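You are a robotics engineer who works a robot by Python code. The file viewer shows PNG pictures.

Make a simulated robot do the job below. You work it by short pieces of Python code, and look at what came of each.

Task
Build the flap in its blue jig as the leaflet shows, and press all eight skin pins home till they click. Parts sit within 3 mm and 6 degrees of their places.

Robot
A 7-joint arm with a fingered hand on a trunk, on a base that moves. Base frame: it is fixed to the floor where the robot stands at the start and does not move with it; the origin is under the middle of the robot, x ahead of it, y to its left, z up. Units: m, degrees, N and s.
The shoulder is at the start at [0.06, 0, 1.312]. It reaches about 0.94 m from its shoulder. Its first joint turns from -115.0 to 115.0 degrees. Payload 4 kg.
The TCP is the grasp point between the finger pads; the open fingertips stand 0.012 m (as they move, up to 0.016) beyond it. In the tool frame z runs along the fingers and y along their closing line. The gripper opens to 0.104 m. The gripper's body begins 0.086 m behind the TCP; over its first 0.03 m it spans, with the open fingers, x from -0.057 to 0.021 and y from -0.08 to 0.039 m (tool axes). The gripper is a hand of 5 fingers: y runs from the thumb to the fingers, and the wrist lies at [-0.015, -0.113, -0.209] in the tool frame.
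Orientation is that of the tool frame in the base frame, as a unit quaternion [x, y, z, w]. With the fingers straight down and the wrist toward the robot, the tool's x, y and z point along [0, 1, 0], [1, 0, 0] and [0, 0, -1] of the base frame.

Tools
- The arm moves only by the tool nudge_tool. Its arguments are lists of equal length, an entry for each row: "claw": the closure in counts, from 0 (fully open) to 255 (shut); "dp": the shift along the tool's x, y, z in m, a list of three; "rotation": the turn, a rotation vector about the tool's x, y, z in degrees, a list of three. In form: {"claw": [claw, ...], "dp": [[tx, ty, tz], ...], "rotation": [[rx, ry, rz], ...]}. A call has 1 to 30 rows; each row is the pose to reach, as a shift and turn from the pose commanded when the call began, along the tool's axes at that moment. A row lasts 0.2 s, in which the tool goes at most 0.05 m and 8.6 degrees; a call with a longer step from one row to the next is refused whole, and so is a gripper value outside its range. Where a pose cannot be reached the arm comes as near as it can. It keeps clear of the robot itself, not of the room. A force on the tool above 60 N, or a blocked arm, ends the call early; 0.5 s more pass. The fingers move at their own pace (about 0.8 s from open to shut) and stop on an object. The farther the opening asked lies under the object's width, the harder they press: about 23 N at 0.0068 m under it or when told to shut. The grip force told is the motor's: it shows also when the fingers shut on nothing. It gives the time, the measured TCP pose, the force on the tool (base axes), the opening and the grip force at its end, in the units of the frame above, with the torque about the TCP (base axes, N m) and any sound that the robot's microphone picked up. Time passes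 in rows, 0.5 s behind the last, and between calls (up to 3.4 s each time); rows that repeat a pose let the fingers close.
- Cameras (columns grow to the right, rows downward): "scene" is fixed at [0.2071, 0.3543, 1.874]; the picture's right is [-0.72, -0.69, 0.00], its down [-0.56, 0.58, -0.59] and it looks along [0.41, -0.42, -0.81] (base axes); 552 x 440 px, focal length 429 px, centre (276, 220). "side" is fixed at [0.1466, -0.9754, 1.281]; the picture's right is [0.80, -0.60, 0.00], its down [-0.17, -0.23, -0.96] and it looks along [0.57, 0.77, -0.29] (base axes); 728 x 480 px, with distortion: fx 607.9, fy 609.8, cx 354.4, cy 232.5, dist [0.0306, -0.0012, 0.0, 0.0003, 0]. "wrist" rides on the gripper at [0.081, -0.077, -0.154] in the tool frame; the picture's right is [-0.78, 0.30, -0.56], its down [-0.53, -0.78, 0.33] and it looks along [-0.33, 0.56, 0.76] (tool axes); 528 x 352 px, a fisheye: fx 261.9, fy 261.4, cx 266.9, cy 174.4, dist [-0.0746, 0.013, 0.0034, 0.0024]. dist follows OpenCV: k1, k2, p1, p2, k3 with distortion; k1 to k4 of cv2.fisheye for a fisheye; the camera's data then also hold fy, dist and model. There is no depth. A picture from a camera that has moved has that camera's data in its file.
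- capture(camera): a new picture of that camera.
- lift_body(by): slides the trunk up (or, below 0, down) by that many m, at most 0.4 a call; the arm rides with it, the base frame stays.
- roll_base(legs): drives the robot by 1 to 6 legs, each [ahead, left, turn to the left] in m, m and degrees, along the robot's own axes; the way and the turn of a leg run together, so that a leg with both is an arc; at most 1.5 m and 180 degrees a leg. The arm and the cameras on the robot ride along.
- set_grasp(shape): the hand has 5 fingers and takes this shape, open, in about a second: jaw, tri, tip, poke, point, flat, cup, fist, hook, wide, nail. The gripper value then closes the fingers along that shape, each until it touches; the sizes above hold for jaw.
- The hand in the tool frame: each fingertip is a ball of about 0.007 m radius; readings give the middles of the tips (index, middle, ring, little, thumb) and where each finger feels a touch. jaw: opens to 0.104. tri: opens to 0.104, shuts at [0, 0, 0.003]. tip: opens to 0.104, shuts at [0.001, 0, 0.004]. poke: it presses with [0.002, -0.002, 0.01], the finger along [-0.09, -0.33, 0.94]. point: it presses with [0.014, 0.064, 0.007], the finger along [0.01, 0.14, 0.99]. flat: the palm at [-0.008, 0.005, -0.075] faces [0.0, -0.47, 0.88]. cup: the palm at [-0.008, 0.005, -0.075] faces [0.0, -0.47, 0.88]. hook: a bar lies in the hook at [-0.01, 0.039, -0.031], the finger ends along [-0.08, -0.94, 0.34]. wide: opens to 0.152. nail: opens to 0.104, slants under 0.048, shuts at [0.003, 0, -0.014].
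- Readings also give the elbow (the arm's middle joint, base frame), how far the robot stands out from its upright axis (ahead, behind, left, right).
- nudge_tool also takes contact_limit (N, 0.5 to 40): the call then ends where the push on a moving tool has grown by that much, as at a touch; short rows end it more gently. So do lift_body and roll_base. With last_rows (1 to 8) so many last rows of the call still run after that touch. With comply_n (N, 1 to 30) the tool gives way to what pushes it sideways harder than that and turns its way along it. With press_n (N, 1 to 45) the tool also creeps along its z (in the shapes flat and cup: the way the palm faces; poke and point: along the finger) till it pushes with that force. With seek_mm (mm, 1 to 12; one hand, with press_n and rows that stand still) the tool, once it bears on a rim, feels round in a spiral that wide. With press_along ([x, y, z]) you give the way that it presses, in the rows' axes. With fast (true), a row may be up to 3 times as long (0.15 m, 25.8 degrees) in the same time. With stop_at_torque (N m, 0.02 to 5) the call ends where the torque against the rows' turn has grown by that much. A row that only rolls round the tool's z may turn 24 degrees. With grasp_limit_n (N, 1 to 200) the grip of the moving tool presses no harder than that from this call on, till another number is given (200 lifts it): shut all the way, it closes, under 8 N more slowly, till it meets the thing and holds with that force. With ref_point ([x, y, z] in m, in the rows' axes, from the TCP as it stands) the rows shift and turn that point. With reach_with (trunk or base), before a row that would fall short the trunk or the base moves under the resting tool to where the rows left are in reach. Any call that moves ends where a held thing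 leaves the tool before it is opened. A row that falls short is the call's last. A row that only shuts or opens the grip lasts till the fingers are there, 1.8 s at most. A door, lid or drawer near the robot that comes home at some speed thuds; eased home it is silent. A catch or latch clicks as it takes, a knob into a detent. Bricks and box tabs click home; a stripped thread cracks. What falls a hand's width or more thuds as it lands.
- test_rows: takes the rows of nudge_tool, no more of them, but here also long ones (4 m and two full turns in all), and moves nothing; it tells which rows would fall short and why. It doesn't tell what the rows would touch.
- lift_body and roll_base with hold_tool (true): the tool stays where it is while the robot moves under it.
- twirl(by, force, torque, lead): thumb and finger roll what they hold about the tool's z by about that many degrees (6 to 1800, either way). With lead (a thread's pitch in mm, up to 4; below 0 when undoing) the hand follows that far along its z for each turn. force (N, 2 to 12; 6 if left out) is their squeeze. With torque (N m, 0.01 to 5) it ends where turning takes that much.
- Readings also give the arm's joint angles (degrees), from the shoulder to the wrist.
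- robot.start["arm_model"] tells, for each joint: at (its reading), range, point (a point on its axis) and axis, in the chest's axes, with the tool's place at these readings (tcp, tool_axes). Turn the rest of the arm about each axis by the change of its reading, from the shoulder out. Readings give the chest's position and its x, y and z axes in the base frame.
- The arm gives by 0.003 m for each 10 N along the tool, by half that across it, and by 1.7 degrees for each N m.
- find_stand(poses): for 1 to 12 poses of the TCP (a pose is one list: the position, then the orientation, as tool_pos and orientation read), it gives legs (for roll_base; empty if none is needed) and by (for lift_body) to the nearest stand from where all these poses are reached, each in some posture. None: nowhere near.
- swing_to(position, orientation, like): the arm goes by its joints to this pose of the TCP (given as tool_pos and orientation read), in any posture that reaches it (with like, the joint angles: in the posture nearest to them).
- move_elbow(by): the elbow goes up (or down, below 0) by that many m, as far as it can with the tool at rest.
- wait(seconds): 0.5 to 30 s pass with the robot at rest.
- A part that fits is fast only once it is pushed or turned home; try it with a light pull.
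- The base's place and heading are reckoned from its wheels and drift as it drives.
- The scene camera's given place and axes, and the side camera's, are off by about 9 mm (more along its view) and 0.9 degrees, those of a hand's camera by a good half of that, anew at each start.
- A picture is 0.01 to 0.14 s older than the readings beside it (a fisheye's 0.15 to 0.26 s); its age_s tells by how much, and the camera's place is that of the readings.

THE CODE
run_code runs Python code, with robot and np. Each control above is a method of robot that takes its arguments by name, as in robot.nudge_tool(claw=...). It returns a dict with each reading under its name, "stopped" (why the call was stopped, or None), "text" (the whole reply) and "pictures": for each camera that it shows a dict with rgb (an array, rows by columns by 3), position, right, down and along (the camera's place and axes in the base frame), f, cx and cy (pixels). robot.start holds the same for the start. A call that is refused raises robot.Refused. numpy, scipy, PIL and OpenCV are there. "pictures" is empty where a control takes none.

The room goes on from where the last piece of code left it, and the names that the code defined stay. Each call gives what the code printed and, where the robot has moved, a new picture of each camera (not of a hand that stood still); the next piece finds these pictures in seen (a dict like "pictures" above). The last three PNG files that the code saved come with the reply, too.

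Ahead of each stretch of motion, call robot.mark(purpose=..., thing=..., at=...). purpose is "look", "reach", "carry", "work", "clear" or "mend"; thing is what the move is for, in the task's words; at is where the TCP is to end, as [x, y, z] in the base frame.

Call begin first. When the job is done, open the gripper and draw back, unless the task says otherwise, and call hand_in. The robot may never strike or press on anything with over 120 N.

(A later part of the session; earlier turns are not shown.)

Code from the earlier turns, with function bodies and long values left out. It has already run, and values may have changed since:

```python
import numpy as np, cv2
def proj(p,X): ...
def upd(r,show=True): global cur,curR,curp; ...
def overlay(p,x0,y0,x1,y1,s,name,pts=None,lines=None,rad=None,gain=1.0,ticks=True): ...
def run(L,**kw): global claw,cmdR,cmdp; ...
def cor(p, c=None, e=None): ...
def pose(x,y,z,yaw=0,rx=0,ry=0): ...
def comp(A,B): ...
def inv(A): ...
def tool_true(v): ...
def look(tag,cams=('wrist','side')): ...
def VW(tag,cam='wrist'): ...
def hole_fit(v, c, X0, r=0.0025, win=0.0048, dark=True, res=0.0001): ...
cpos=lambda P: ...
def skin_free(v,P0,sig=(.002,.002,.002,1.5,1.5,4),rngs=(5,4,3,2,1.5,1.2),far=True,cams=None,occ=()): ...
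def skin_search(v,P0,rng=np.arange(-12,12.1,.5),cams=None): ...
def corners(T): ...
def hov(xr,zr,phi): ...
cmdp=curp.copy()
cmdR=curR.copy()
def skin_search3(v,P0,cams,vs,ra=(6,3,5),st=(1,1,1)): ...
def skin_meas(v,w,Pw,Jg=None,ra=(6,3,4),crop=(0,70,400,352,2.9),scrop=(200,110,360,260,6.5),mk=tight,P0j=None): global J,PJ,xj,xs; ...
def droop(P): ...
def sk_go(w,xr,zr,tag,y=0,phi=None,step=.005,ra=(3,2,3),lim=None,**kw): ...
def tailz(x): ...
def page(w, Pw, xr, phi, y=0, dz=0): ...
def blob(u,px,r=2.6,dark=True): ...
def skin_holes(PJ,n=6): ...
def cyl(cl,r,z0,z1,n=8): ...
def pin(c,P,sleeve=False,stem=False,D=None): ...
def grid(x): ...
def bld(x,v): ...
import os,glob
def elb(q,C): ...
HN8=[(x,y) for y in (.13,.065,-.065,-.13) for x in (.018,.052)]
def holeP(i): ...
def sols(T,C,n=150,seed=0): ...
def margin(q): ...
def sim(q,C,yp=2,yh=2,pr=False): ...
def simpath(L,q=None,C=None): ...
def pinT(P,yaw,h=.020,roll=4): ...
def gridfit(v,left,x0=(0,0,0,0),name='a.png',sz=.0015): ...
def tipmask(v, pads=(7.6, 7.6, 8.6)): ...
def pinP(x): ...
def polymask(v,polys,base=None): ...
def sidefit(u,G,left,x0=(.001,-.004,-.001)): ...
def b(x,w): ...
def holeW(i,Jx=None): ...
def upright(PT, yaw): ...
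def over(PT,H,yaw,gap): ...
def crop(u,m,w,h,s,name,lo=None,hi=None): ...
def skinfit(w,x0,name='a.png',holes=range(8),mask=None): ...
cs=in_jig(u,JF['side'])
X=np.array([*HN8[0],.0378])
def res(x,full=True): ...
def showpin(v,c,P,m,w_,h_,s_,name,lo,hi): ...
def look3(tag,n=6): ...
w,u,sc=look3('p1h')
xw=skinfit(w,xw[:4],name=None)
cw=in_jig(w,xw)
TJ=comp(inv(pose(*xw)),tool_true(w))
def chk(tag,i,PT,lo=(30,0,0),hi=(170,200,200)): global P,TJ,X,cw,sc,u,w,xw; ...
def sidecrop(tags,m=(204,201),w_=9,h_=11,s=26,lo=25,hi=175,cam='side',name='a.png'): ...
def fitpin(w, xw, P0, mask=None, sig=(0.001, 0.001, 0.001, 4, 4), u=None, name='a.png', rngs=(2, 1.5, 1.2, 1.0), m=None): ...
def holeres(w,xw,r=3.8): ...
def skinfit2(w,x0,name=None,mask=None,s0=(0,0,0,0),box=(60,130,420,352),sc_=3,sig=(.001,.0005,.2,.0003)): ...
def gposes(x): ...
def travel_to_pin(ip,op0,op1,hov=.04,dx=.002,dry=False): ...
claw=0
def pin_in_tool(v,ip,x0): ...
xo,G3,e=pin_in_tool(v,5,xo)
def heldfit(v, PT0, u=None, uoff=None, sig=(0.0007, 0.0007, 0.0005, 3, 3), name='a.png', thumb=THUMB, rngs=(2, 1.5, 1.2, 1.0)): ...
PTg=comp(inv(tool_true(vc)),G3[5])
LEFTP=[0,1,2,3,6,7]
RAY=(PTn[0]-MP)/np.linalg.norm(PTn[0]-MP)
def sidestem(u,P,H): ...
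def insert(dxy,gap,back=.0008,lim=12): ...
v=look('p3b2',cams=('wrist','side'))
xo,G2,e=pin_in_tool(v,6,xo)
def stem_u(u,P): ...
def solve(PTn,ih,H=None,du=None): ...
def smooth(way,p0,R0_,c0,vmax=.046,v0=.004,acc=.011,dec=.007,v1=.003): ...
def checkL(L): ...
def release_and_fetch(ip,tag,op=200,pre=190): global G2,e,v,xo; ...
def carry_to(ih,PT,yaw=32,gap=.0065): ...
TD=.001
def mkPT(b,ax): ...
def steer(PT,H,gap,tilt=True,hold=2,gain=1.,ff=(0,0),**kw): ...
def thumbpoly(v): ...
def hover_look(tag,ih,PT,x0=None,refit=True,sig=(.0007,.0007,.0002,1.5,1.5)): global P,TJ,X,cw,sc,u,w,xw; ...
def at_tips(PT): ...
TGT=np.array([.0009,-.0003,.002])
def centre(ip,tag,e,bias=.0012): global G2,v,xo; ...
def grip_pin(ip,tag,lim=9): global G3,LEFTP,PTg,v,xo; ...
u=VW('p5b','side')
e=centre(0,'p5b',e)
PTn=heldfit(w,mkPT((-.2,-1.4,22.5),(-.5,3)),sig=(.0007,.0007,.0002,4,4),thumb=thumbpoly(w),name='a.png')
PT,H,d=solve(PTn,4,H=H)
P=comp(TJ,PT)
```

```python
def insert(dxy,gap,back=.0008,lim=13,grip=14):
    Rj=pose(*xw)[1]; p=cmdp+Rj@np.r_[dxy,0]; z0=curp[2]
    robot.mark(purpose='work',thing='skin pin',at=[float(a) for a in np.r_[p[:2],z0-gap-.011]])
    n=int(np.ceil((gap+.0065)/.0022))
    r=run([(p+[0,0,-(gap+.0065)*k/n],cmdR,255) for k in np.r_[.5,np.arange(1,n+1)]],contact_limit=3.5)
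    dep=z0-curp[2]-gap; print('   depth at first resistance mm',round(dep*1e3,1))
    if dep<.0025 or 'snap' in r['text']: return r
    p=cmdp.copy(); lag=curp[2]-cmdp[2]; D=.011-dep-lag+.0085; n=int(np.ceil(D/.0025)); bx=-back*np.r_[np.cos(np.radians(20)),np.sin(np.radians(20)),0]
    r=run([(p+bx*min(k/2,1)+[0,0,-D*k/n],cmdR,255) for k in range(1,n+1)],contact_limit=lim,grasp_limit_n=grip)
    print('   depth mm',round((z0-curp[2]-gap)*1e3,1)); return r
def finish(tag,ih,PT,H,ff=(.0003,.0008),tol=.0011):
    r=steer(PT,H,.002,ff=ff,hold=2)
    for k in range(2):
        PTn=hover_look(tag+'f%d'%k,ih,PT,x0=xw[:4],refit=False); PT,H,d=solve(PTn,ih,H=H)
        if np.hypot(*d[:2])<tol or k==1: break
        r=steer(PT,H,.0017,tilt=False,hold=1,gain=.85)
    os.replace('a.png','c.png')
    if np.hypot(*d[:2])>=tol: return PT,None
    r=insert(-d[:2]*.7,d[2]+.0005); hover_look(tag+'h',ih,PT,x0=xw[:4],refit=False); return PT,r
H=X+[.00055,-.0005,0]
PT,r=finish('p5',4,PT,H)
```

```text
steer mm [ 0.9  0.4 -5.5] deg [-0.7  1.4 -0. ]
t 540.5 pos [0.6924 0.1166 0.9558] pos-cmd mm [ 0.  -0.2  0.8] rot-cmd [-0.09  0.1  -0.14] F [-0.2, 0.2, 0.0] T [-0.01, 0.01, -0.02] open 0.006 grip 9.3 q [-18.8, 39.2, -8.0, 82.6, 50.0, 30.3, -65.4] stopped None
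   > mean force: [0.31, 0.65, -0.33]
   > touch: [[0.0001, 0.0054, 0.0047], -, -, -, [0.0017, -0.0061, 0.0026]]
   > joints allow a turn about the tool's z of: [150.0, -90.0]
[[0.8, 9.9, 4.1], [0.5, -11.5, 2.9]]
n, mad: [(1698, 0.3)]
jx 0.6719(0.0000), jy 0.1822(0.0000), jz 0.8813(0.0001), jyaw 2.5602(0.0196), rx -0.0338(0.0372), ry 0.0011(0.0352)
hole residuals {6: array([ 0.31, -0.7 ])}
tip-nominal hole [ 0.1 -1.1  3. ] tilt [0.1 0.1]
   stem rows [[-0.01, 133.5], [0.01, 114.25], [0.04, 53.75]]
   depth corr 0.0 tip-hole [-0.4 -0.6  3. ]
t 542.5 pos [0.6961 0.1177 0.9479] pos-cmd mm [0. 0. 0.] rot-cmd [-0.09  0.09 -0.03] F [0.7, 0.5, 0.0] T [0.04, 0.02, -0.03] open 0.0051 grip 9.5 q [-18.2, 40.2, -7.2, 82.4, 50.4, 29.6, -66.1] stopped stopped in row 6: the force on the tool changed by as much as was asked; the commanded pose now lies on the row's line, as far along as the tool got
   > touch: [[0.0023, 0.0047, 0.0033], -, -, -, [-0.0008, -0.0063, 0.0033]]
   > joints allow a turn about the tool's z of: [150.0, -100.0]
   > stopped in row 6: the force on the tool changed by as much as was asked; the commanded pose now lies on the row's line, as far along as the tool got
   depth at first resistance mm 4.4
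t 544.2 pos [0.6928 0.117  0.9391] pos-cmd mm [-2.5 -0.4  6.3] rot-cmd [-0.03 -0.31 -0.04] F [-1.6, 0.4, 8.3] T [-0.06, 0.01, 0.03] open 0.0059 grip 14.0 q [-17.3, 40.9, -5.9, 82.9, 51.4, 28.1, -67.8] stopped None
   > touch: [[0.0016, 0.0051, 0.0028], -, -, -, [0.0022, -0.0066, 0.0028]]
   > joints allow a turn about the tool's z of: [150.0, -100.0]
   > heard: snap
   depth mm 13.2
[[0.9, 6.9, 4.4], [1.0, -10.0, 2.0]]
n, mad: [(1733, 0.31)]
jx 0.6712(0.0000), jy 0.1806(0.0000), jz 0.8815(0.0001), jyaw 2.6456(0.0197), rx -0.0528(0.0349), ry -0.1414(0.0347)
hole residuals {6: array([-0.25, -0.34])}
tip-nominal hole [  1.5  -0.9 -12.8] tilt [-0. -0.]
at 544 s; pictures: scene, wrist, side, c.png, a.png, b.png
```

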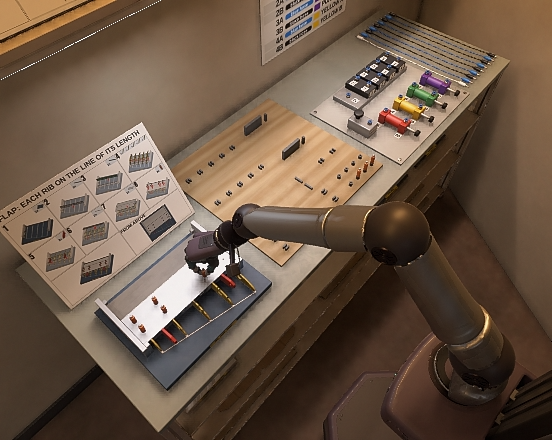

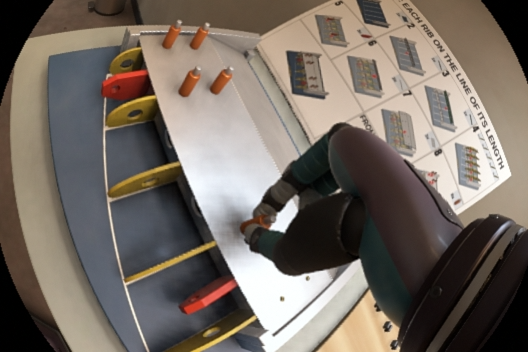

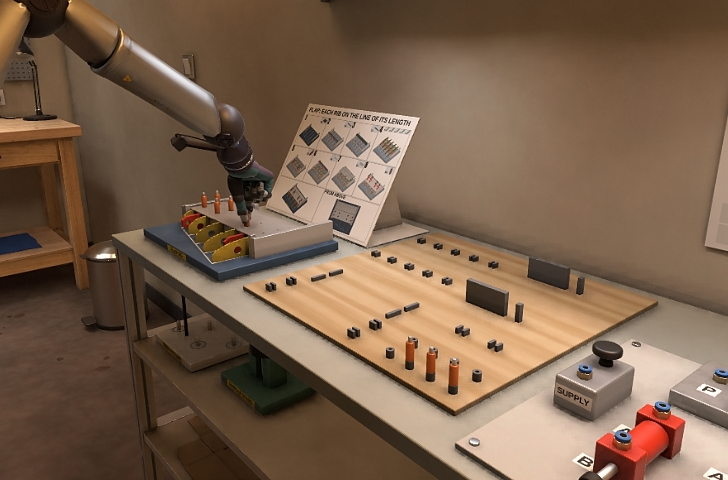

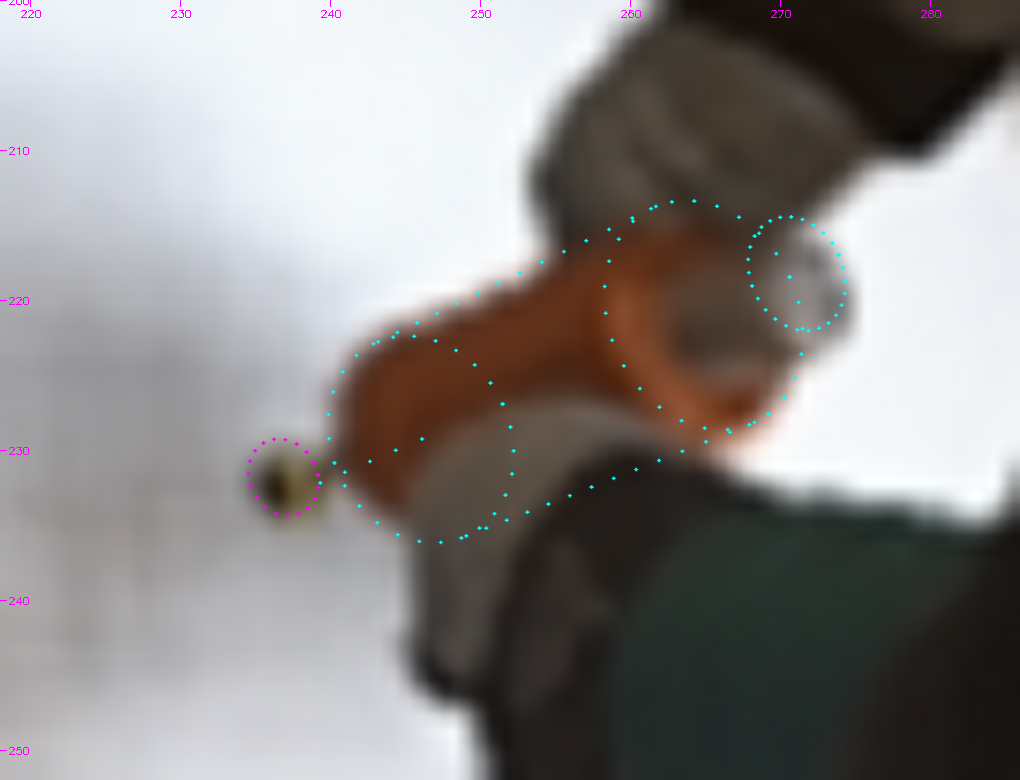

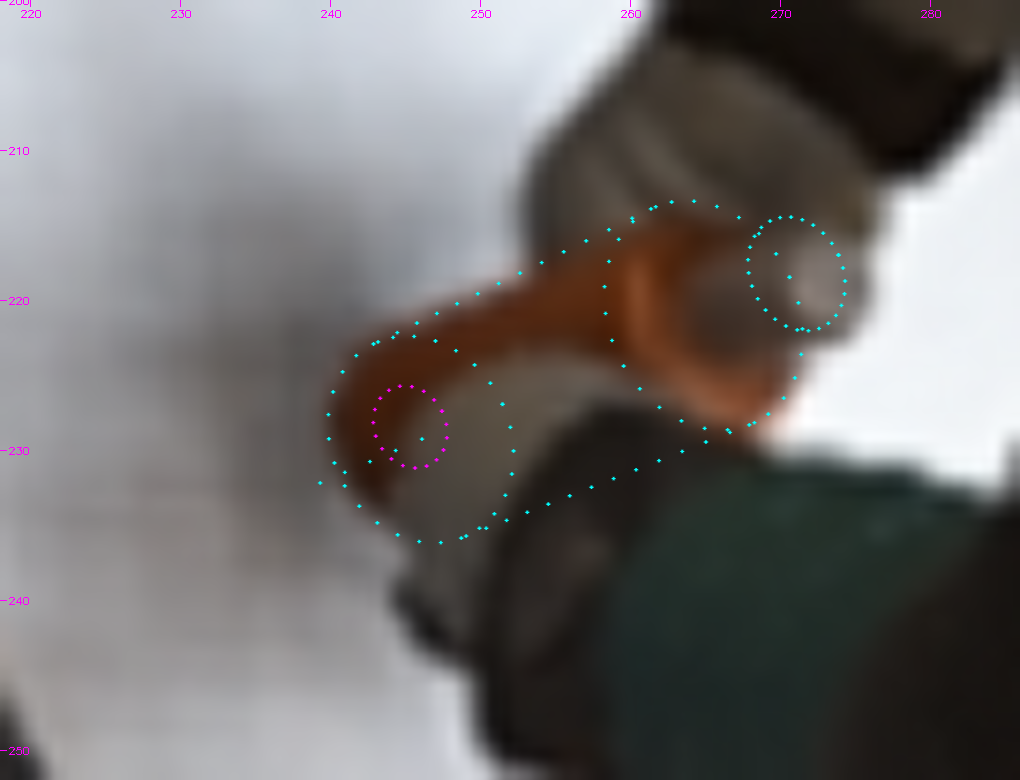

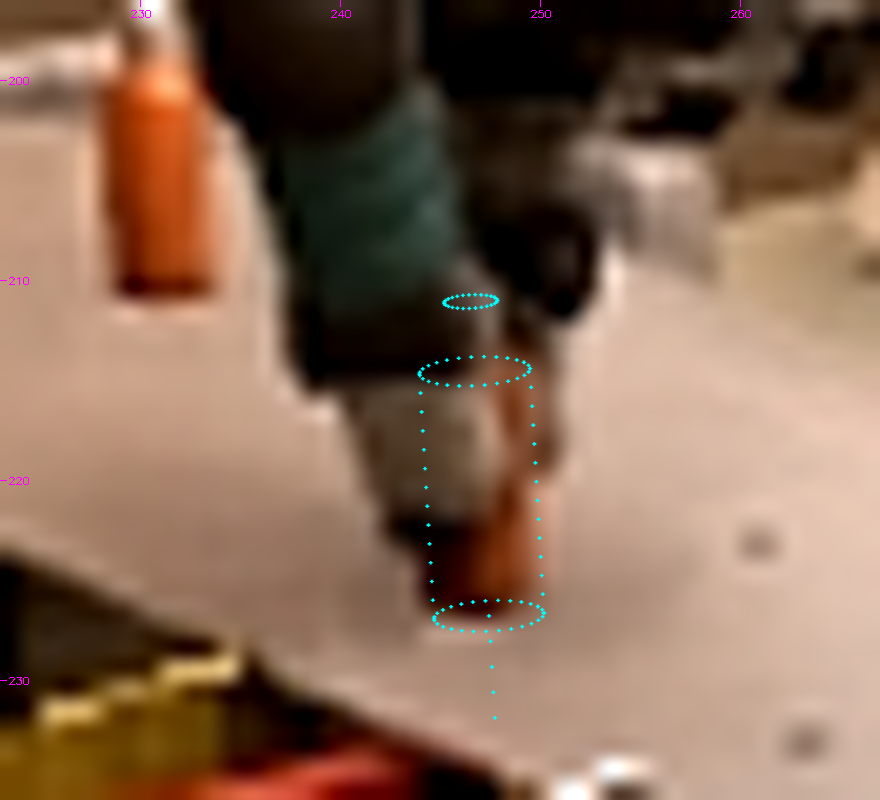

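```python
cmdp[:2]=(.6920,.1169); DONE=[0,1,2,3,4]
_run0=run
def run(L,**kw):
    global cmdp
    r=_run0(L,**kw)
    if r['stopped'] and 'contact_limit' in kw:
        k=int(np.argmin([abs(l[0][2]-curp[2]) for l in L])); cmdp=np.r_[L[k][0][:2],curp[2]]
    return r
PICKOFF=np.array([.0008,.0008,-.0012]); TD=0.
def skin_side(u,ids):
    o=[]
    for i in ids:
        X_=np.array([HN8[i][0],HN8[i][1]+.0002,.0378]); px=proj(cs,X_)[0]; o.append(((blob(u,px,r=2.2)-px)*np.linalg.norm(cs['position']-X_)/608*1e3).round(2).tolist())
    print('   side residuals mm',dict(zip(ids,o)))
r=release_and_fetch(1,'p6b'); skin_side(VW('p6b','side'),(5,6,7))
e=centre(1,'p6b',e)
if grip_pin(1,'p6c'):
    r=carry_to(5,PTg,yaw=42); PTn=hover_look('p6e',5,PTg,sig=(.0007,.0007,.0002,3,3)); PT,H,d=solve(PTn,5)
```

```text
t 545.9 pos [0.6951 0.115  0.9765] pos-cmd mm [ 2.7 -1.9  1.4] rot-cmd [-0.14 -0.01 -0.14] F [0.3, -0.8, 0.1] T [-0.02, 0.02, 0.01] open 0.0237 grip 0.1 q [-19.2, 37.9, -8.9, 81.2, 47.4, 32.4, -62.1] stopped None
   > joints allow a turn about the tool's z of: [150.0, -90.0]
22 q end [ 34.  49. -16.  77.  70.  42. -92.   0.] min|q6| 33.0 err 0.0 margin 45.0
t 551.2 pos [ 0.636  -0.4533  0.9025] pos-cmd mm [-1.5  0.4  0.4] rot-cmd [-0.19  0.23 -0.22] F [-0.4, 0.1, 0.3] T [-0.02, -0.03, -0.03] open 0.0258 grip 0.1 q [32.7, 48.9, -16.4, 77.8, 69.8, 41.9, -92.5] stopped None
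   > mean force: [0.11, -0.07, 0.06]
   > joints allow a turn about the tool's z of: [170.0, -80.0]
n, mad: [(101, 0.18)]
dx 0.0003(0.0003), dy 0.0032(0.0002), dz 0.0001(0.0005), yaw 0.2204(0.1707)
pin at tip height in tool [0.4 0.  2. ] tips [[0.9, 19.9, 4.7], [-0.4, -21.5, 2.9]]
   side residuals mm {5: [0.6, 0.35], 6: [0.65, -0.12], 7: [0.88, -0.49]}
t 553.0 pos [ 0.6358 -0.4531  0.9022] pos-cmd mm [-1.7  0.6  0.1] rot-cmd [-0.19  0.23 -0.22] F [0.7, -0.5, 0.1] T [0.02, 0.0, -0.01] open 0.0081 grip 7.1 q [32.7, 48.9, -16.3, 77.9, 69.9, 41.8, -92.6] stopped None
   > mean force: [0.11, -0.03, 0.11]
   > touch: [[0.0, 0.0045, 0.0042], -, -, -, [-0.0005, -0.0073, 0.0023]]
   > joints allow a turn about the tool's z of: [170.0, -80.0]
n, mad: [(72, 0.17)]
dx 0.0007(0.0004), dy 0.0025(0.0002), dz 0.0009(0.0006), yaw 0.2452(0.1791)
pin at tip height in tool [-0.4  0.7  1. ] tips [[1.5, 9.3, 3.9], [0.0, -12.4, 2.4]]
   ok False [-0.4 -1.1 19.9]
at 553 s; pictures: scene, wrist, side, a.png, c.png
```

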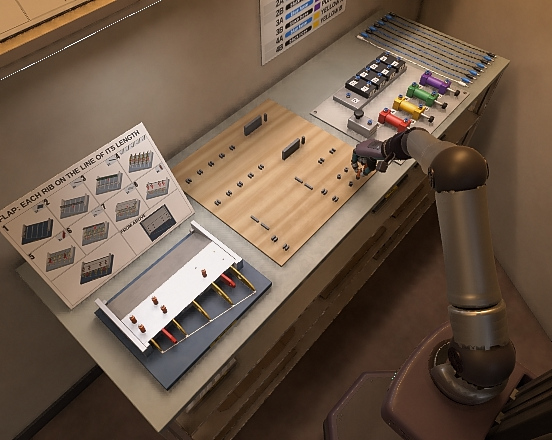

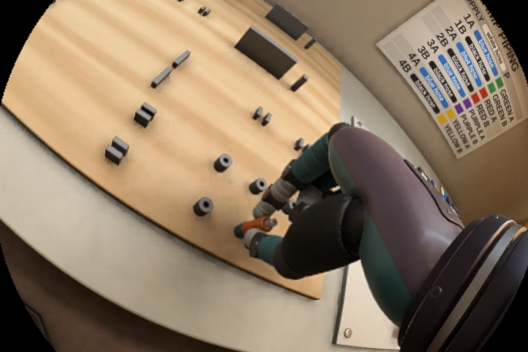

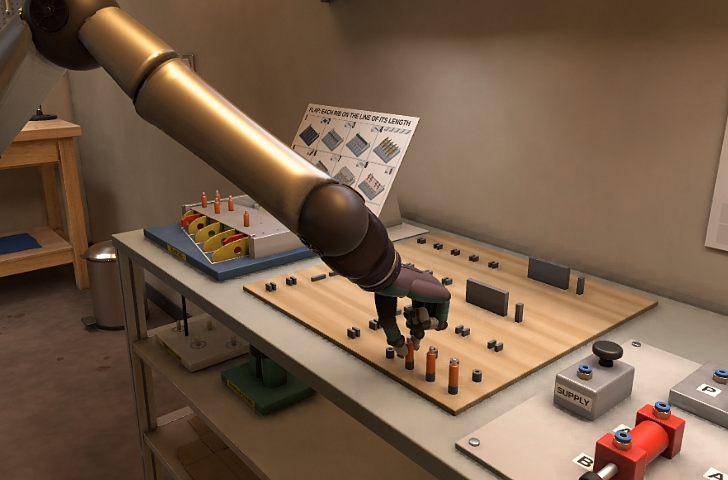

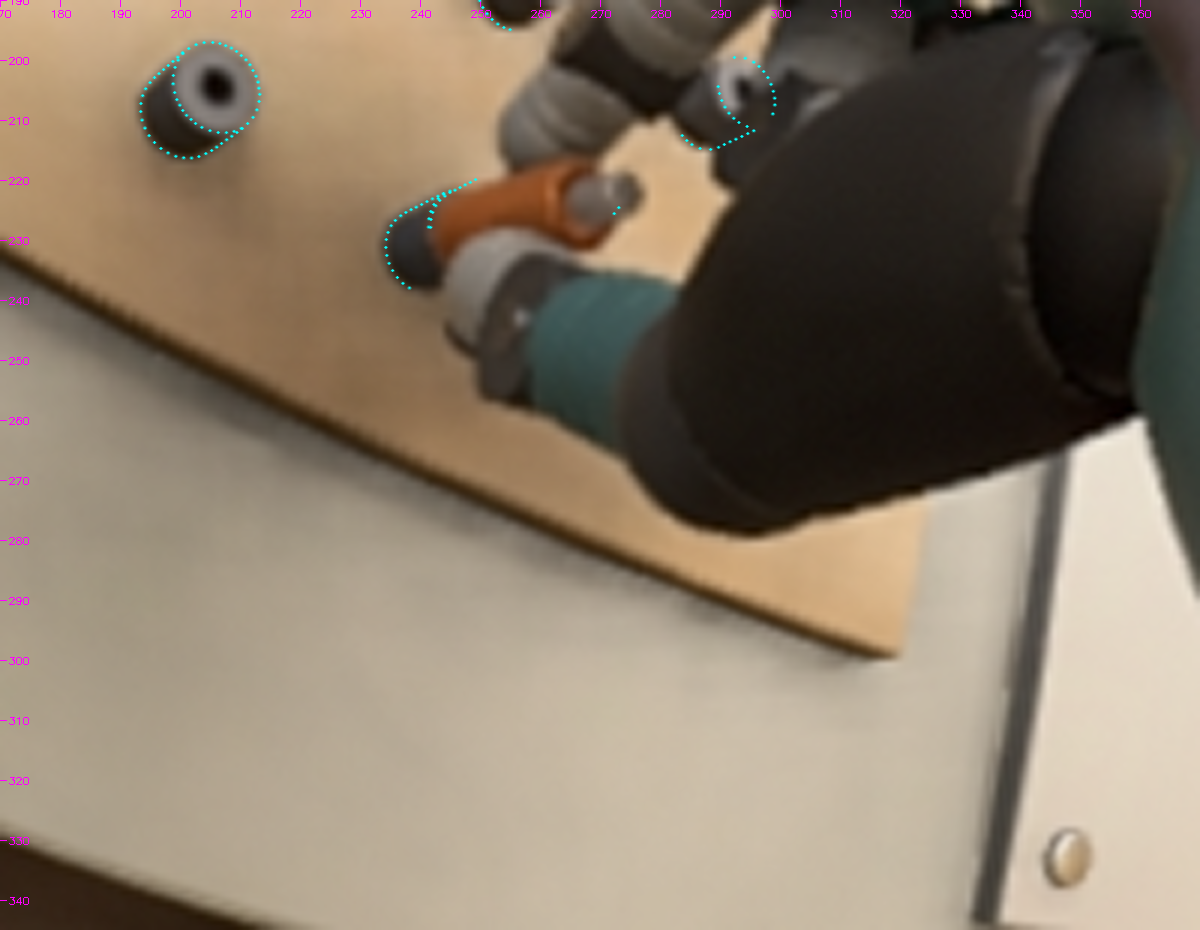

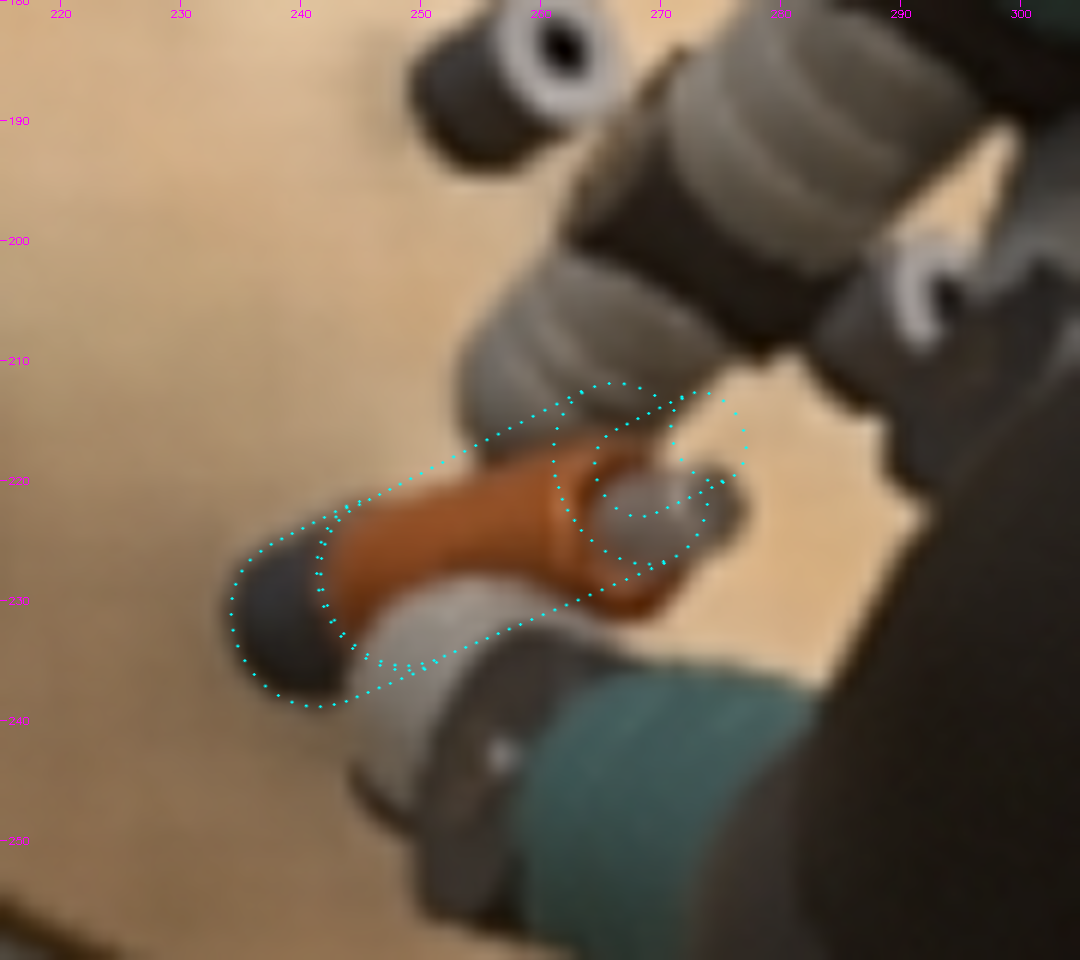

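```python
TGT=np.array([.0009,-.0008,.002])
robot.mark(purpose='mend',thing='skin pin',at=[float(a) for a in curp])
p=cmdp+cmdR@np.array([-.0013,.0012,-.0007])
r=run([(cmdp,cmdR,204),(p,cmdR,202),(p,cmdR,202)])
v=look('p6b2',cams=('wrist','side')); xo,G2,e=pin_in_tool(v,1,xo)
e=centre(1,'p6b3',e,bias=0)
if grip_pin(1,'p6c'):
    r=carry_to(5,PTg,yaw=42); PTn=hover_look('p6e',5,PTg,sig=(.0007,.0007,.0002,3,3)); PT,H,d=solve(PTn,5)
```

```text
t 554.5 pos [ 0.6372 -0.4547  0.9039] pos-cmd mm [-1.5  0.3  1. ] rot-cmd [-0.19  0.23 -0.22] F [0.6, -0.4, 0.5] T [-0.03, 0.02, 0.0] open 0.0215 grip 0.1 q [32.7, 49.1, -16.5, 77.3, 69.6, 42.1, -92.0] stopped None
   > joints allow a turn about the tool's z of: [170.0, -80.0]
n, mad: [(96, 0.29)]
dx 0.0002(0.0003), dy 0.0036(0.0002), dz 0.0019(0.0006), yaw 0.1611(0.1780)
pin at tip height in tool [ 0.9 -1.1  1.8] tips [[-0.4, 18.3, 3.7], [-0.6, -18.9, 3.5]]
t 556.1 pos [ 0.6372 -0.4548  0.9037] pos-cmd mm [-1.5  0.2  0.8] rot-cmd [-0.19  0.23 -0.22] F [0.1, -0.7, 0.1] T [0.01, 0.01, 0.0] open 0.0124 grip 9.0 q [32.7, 49.1, -16.5, 77.3, 69.6, 42.1, -92.1] stopped None
   > mean force: [0.07, -0.1, 0.41]
   > touch: [[0.001, 0.0063, 0.0028], -, -, -, [0.0006, -0.0058, 0.0033]]
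   > joints allow a turn about the tool's z of: [170.0, -80.0]
n, mad: [(74, 0.23)]
dx 0.0002(0.0004), dy 0.0036(0.0002), dz 0.0017(0.0006), yaw 0.2031(0.1841)
pin at tip height in tool [ 0.9 -1.   1.9] tips [[0.6, 9.1, 3.4], [0.2, -10.3, 2.6]]
   ok True [ 1.  -2.7 20.8]
23 q end [-18.  44.  -9.  75.  51.  32. -66.   0.] min|q6| 32.0 err 0.0 margin 51.0
t 561.7 pos [0.7284 0.1168 0.9588] pos-cmd mm [ 1.5 -1.4  0.8] rot-cmd [ 0.24 -0.08 -0.09] F [-0.2, 0.0, -0.2] T [-0.01, 0.0, 0.0] open 0.0117 grip 8.8 q [-17.3, 43.5, -8.0, 75.4, 50.9, 32.0, -65.9] stopped None
   > mean force: [0.34, -0.17, -0.34]
   > touch: [[0.0014, 0.006, 0.0036], -, -, -, [0.0012, -0.0068, 0.0029]]
   > joints allow a turn about the tool's z of: [140.0, -80.0]
[[0.6, 9.1, 3.4], [0.2, -10.3, 2.6]]
n, mad: [(28, 0.18)]
x 0.7288(0.0004), y 0.1186(0.0002), z 0.9369(0.0002), rx 1.8853(0.6981), ry -1.1776(1.0611)
   in tool: bottom [ 0.9 -2.  20.9] axis [-0.7  3.4] tip [ 1.1 -2.6 31.8]
n, mad: [(1648, 0.26)]
jx 0.6722(0.0000), jy 0.1819(0.0000), jz 0.8813(0.0001), jyaw 2.6066(0.0185), rx 0.0225(0.0352), ry 0.1152(0.0314)
hole residuals {5: array([ 0.1 , -0.56]), 6: array([ 0.12, -0.49]), 7: array([ 0.36, -0.48])}
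tip-nominal hole [ 1.8 -0.6  7. ] tilt [-1.4 -1.8]
   stem rows [[0.29, 184.25], [0.32, 177.5], [0.27, 131.75]]
   hole wrist [ 0.06 -0.56  0.  ] side says -0.07 -> [ 0.04 -0.56  0.  ]
   depth corr 1.1 tip-hole [ 2.4 -0.   6.1]
at 562 s; pictures: scene, wrist, side, c.png, a.png, b.png
```

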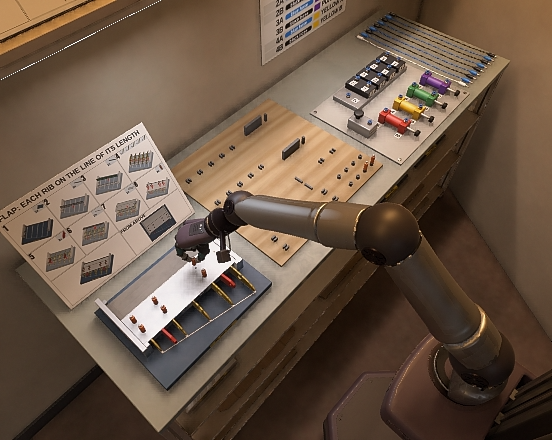

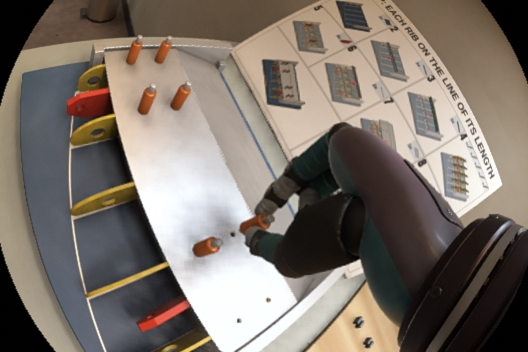

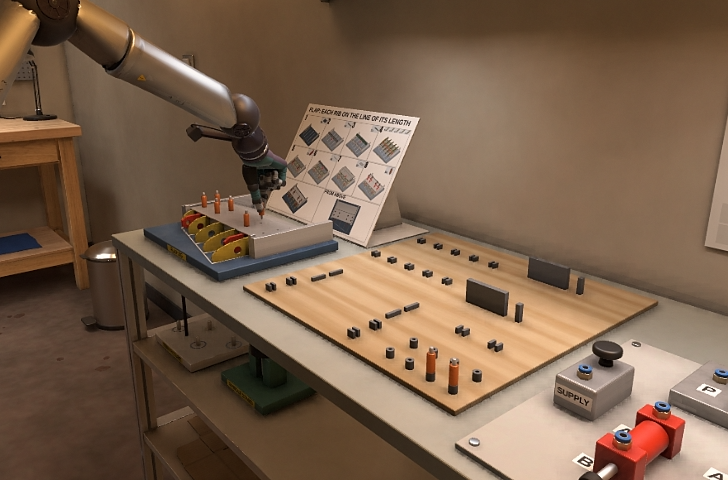

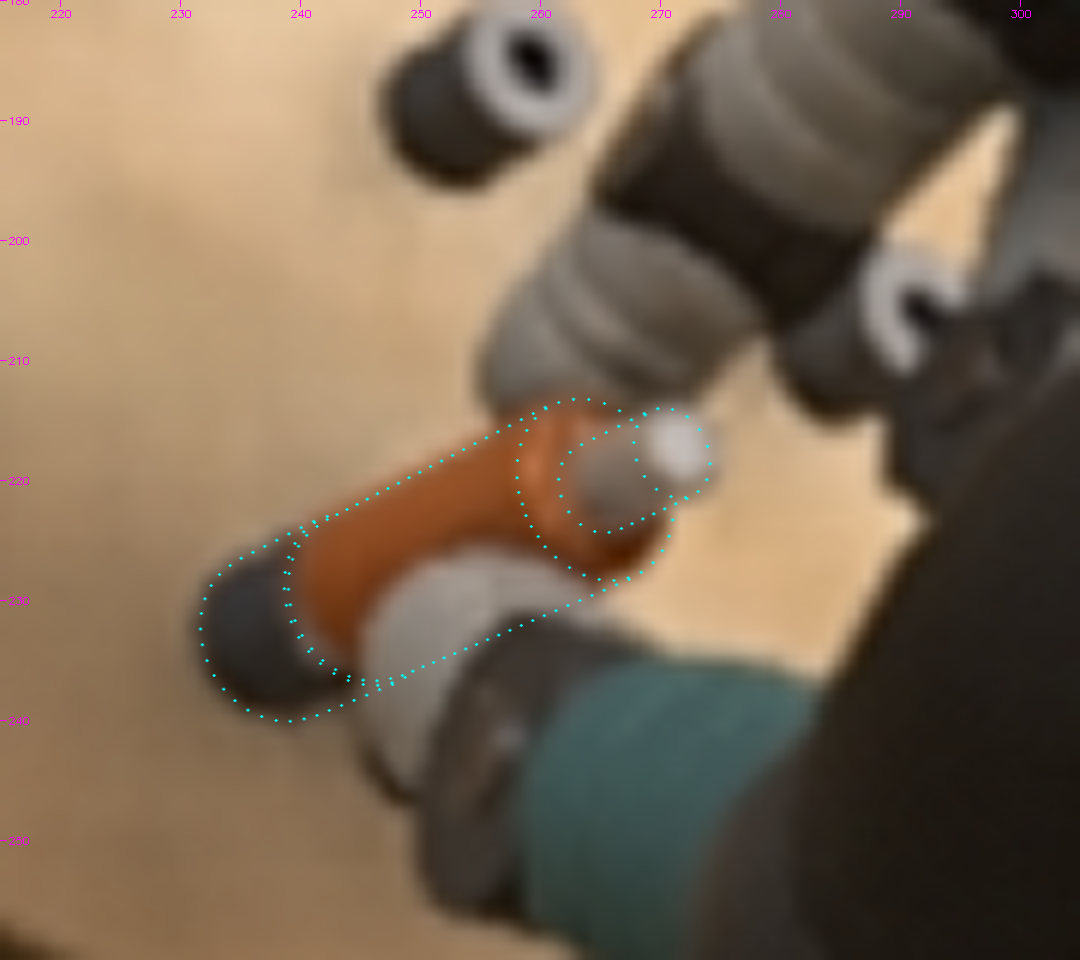

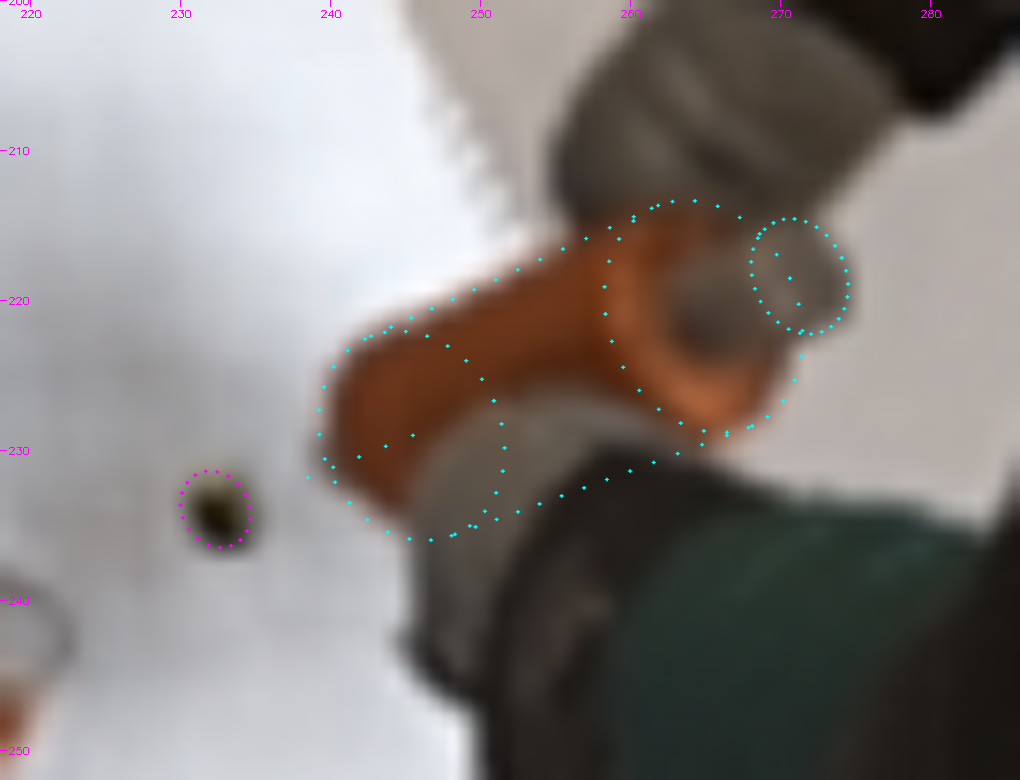

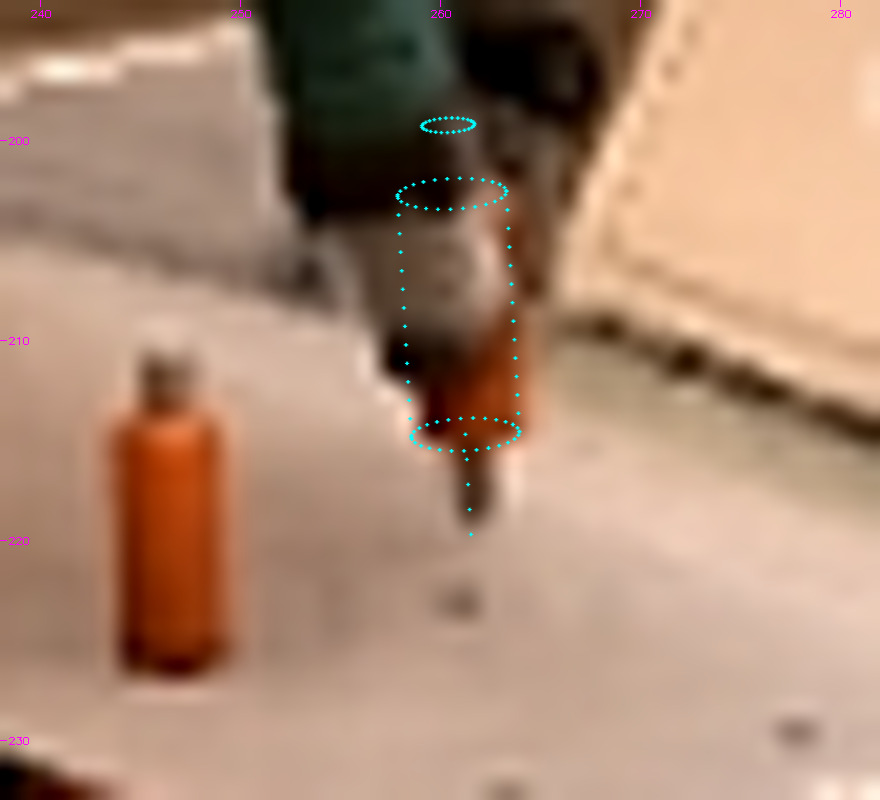

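```python
PT,r=finish('p6',5,PT,H,ff=(.0002,.0004))
```

```text
steer mm [-2.3  0.3 -4.1] deg [-1.9  1.3  0. ]
t 562.6 pos [0.7268 0.1194 0.9538] pos-cmd mm [ 1.4 -0.3 -0.1] rot-cmd [-0.01  0.07  0.02] F [-0.2, -0.3, -0.1] T [-0.03, 0.03, 0.02] open 0.0117 grip 9.0 q [-19.7, 44.3, -10.8, 73.9, 47.8, 33.7, -61.8] stopped None
   > mean force: [-0.05, -0.46, -0.03]
   > touch: [[0.0009, 0.0056, 0.0029], -, -, -, [0.0003, -0.0063, 0.0027]]
   > joints allow a turn about the tool's z of: [130.0, -70.0]
[[0.6, 9.1, 3.4], [0.2, -10.3, 2.6]]
n, mad: [(1655, 0.3)]
jx 0.6711(0.0000), jy 0.1814(0.0000), jz 0.8809(0.0001), jyaw 2.5791(0.0188), rx 0.0333(0.0374), ry 0.2052(0.0309)
hole residuals {6: array([ 0.09, -0.5 ]), 7: array([ 0.2 , -0.42])}
tip-nominal hole [ 0.  -0.7  2.4] tilt [0.2 0.3]
   stem rows [[-0.06, 105.75], [-0.08, 102.75], [-0.05, 84.0]]
   depth corr -0.2 tip-hole [-0.2 -0.2  2.6]
t 564.6 pos [0.7255 0.12   0.9473] pos-cmd mm [0. 0. 0.] rot-cmd [-0.12  0.12  0.07] F [0.3, -0.3, -0.2] T [-0.02, -0.01, 0.02] open 0.0118 grip 8.6 q [-19.3, 44.8, -10.0, 74.4, 48.1, 32.8, -62.5] stopped stopped in row 6: the force on the tool changed by as much as was asked; the commanded pose now lies on the row's line, as far along as the tool got
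   > touch: [[0.0016, 0.0067, 0.0036], -, -, -, [-0.0011, -0.0059, 0.0038]]
   > joints allow a turn about the tool's z of: [130.0, -80.0]
   > stopped in row 6: the force on the tool changed by as much as was asked; the commanded pose now lies on the row's line, as far along as the tool got
   depth at first resistance mm 3.4
t 566.3 pos [0.7249 0.1179 0.9394] pos-cmd mm [ 0.2 -1.6  8.2] rot-cmd [ 0.1  -0.23  0.02] F [-1.2, 0.2, 12.3] T [0.01, 0.01, -0.01] open 0.0089 grip 13.8 q [-18.6, 45.5, -8.9, 74.8, 48.9, 31.4, -63.9] stopped None
   > touch: [[0.0, 0.0063, 0.0026], -, -, -, [-0.0001, -0.0048, 0.0036]]
   > joints allow a turn about the tool's z of: [140.0, -80.0]
   > heard: snap
   depth mm 11.3
[[0.6, 9.1, 3.4], [-0.4, -10.1, 3.3]]
n, mad: [(1650, 0.32)]
jx 0.6713(0.0000), jy 0.1808(0.0000), jz 0.8806(0.0001), jyaw 2.5663(0.0181), rx 0.1452(0.0349), ry 0.2005(0.0315)
hole residuals {6: array([ 0.15, -0.14]), 7: array([ 0.13, -0.41])}
tip-nominal hole [ -0.7  -0.4 -12.5] tilt [-0.2  0.2]
at 566 s; pictures: scene, wrist, side, c.png, a.png, b.png
```

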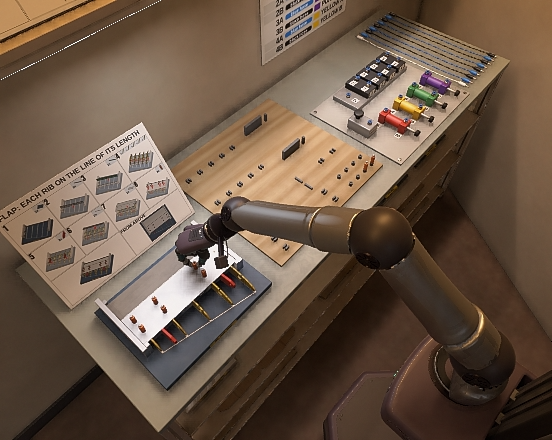

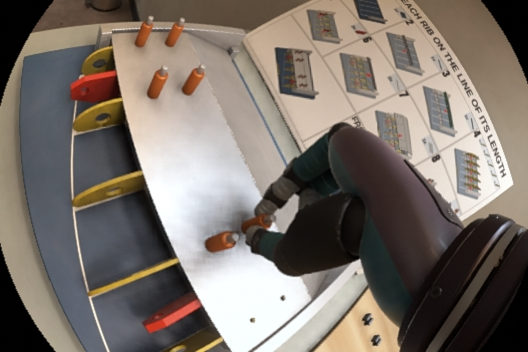

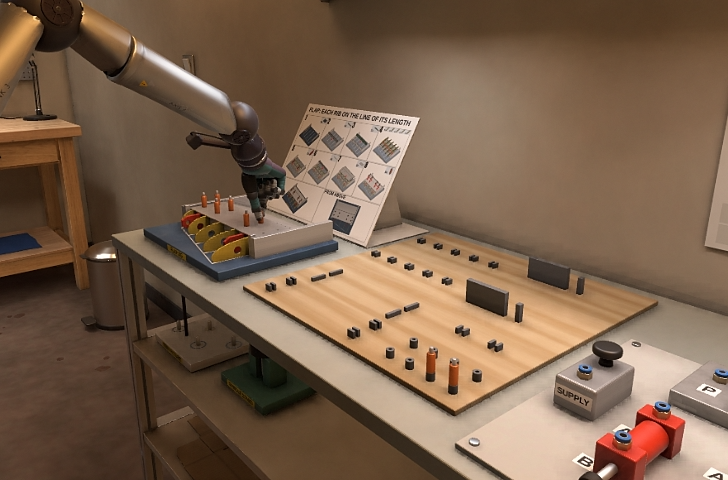

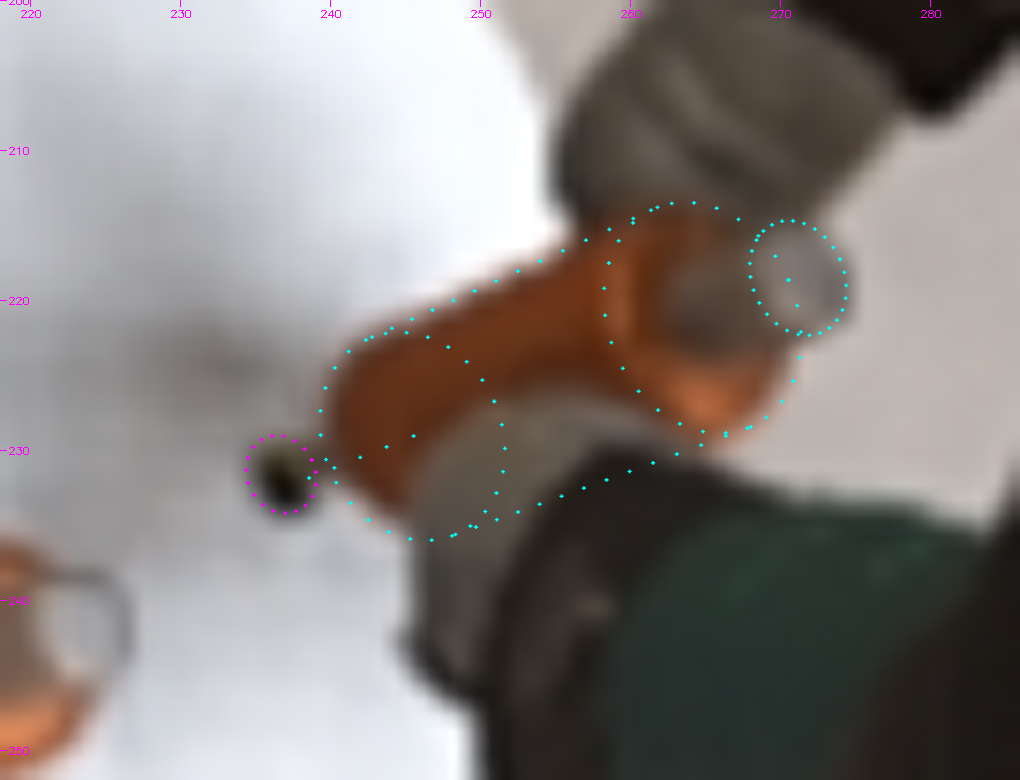

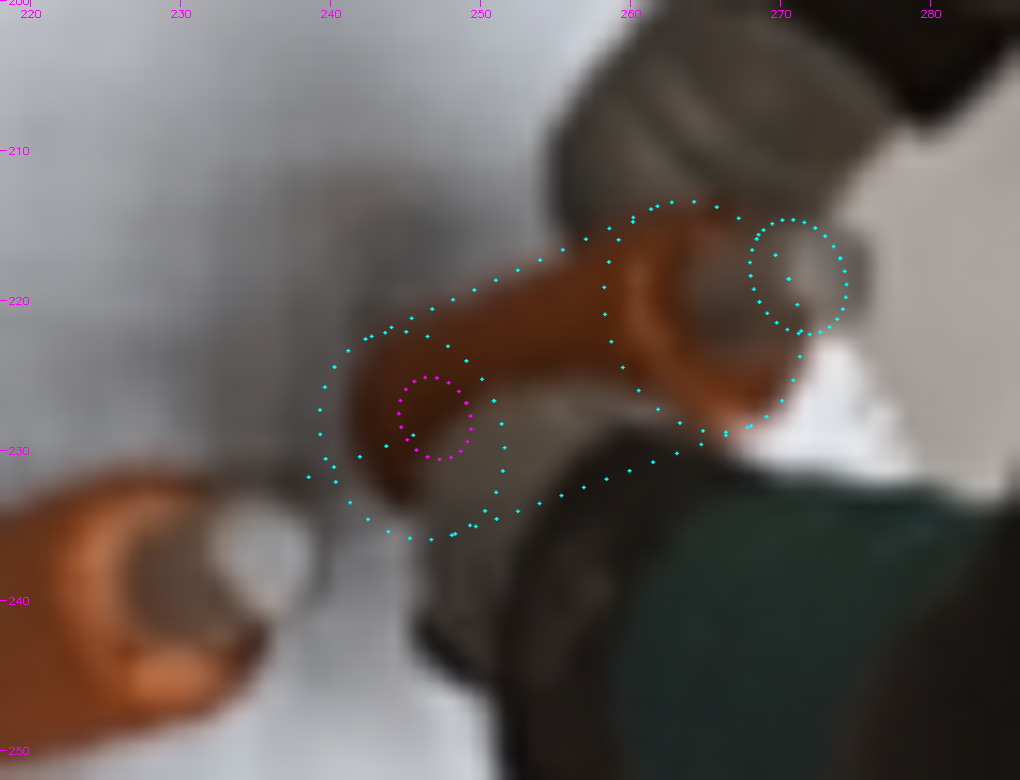

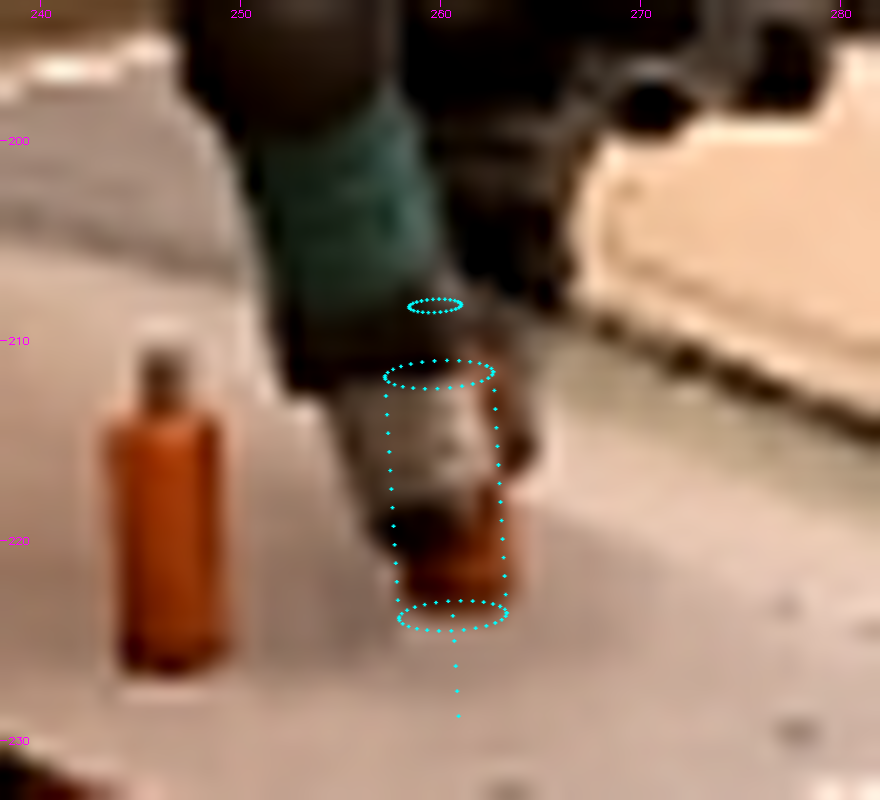

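```python
import inspect
PICKOFF=np.array([.0016,-.0006,-.0010])
r=release_and_fetch(2,'p7b'); print(e*1e3)
```

```text
t 568.1 pos [0.7243 0.1178 0.9759] pos-cmd mm [-0.5 -0.9  0.5] rot-cmd [-0.17  0.01  0.02] F [-1.0, 0.2, 0.4] T [-0.03, -0.02, 0.02] open 0.0232 grip 0.0 q [-20.0, 42.5, -11.3, 73.3, 45.6, 35.7, -59.1] stopped None
   > joints allow a turn about the tool's z of: [130.0, -70.0]
23 q end [ 36.  54. -17.  69.  68.  46. -90.   0.] min|q6| 36.0 err 0.0 margin 47.0
t 573.7 pos [ 0.6399 -0.4923  0.9023] pos-cmd mm [-0.2  0.8 -0. ] rot-cmd [ 0.04  0.31 -0.05] F [-1.0, -0.4, -0.4] T [-0.05, -0.02, 0.01] open 0.0259 grip 0.0 q [35.7, 53.5, -17.6, 69.5, 67.8, 46.3, -89.8] stopped None
   > mean force: [-0.18, -0.17, -0.07]
   > joints allow a turn about the tool's z of: [150.0, -60.0]
n, mad: [(155, 0.2)]
dx 0.0004(0.0002), dy 0.0035(0.0001), dz 0.0017(0.0003), yaw 0.2807(0.1203)
pin at tip height in tool [ 1.8 -0.9  0.5] tips [[0.3, 19.4, 3.3], [-0.7, -21.3, 3.3]]
[ 1.7916 -0.8711  0.4684]
at 574 s; pictures: scene, wrist, side, a.png, b.png
```

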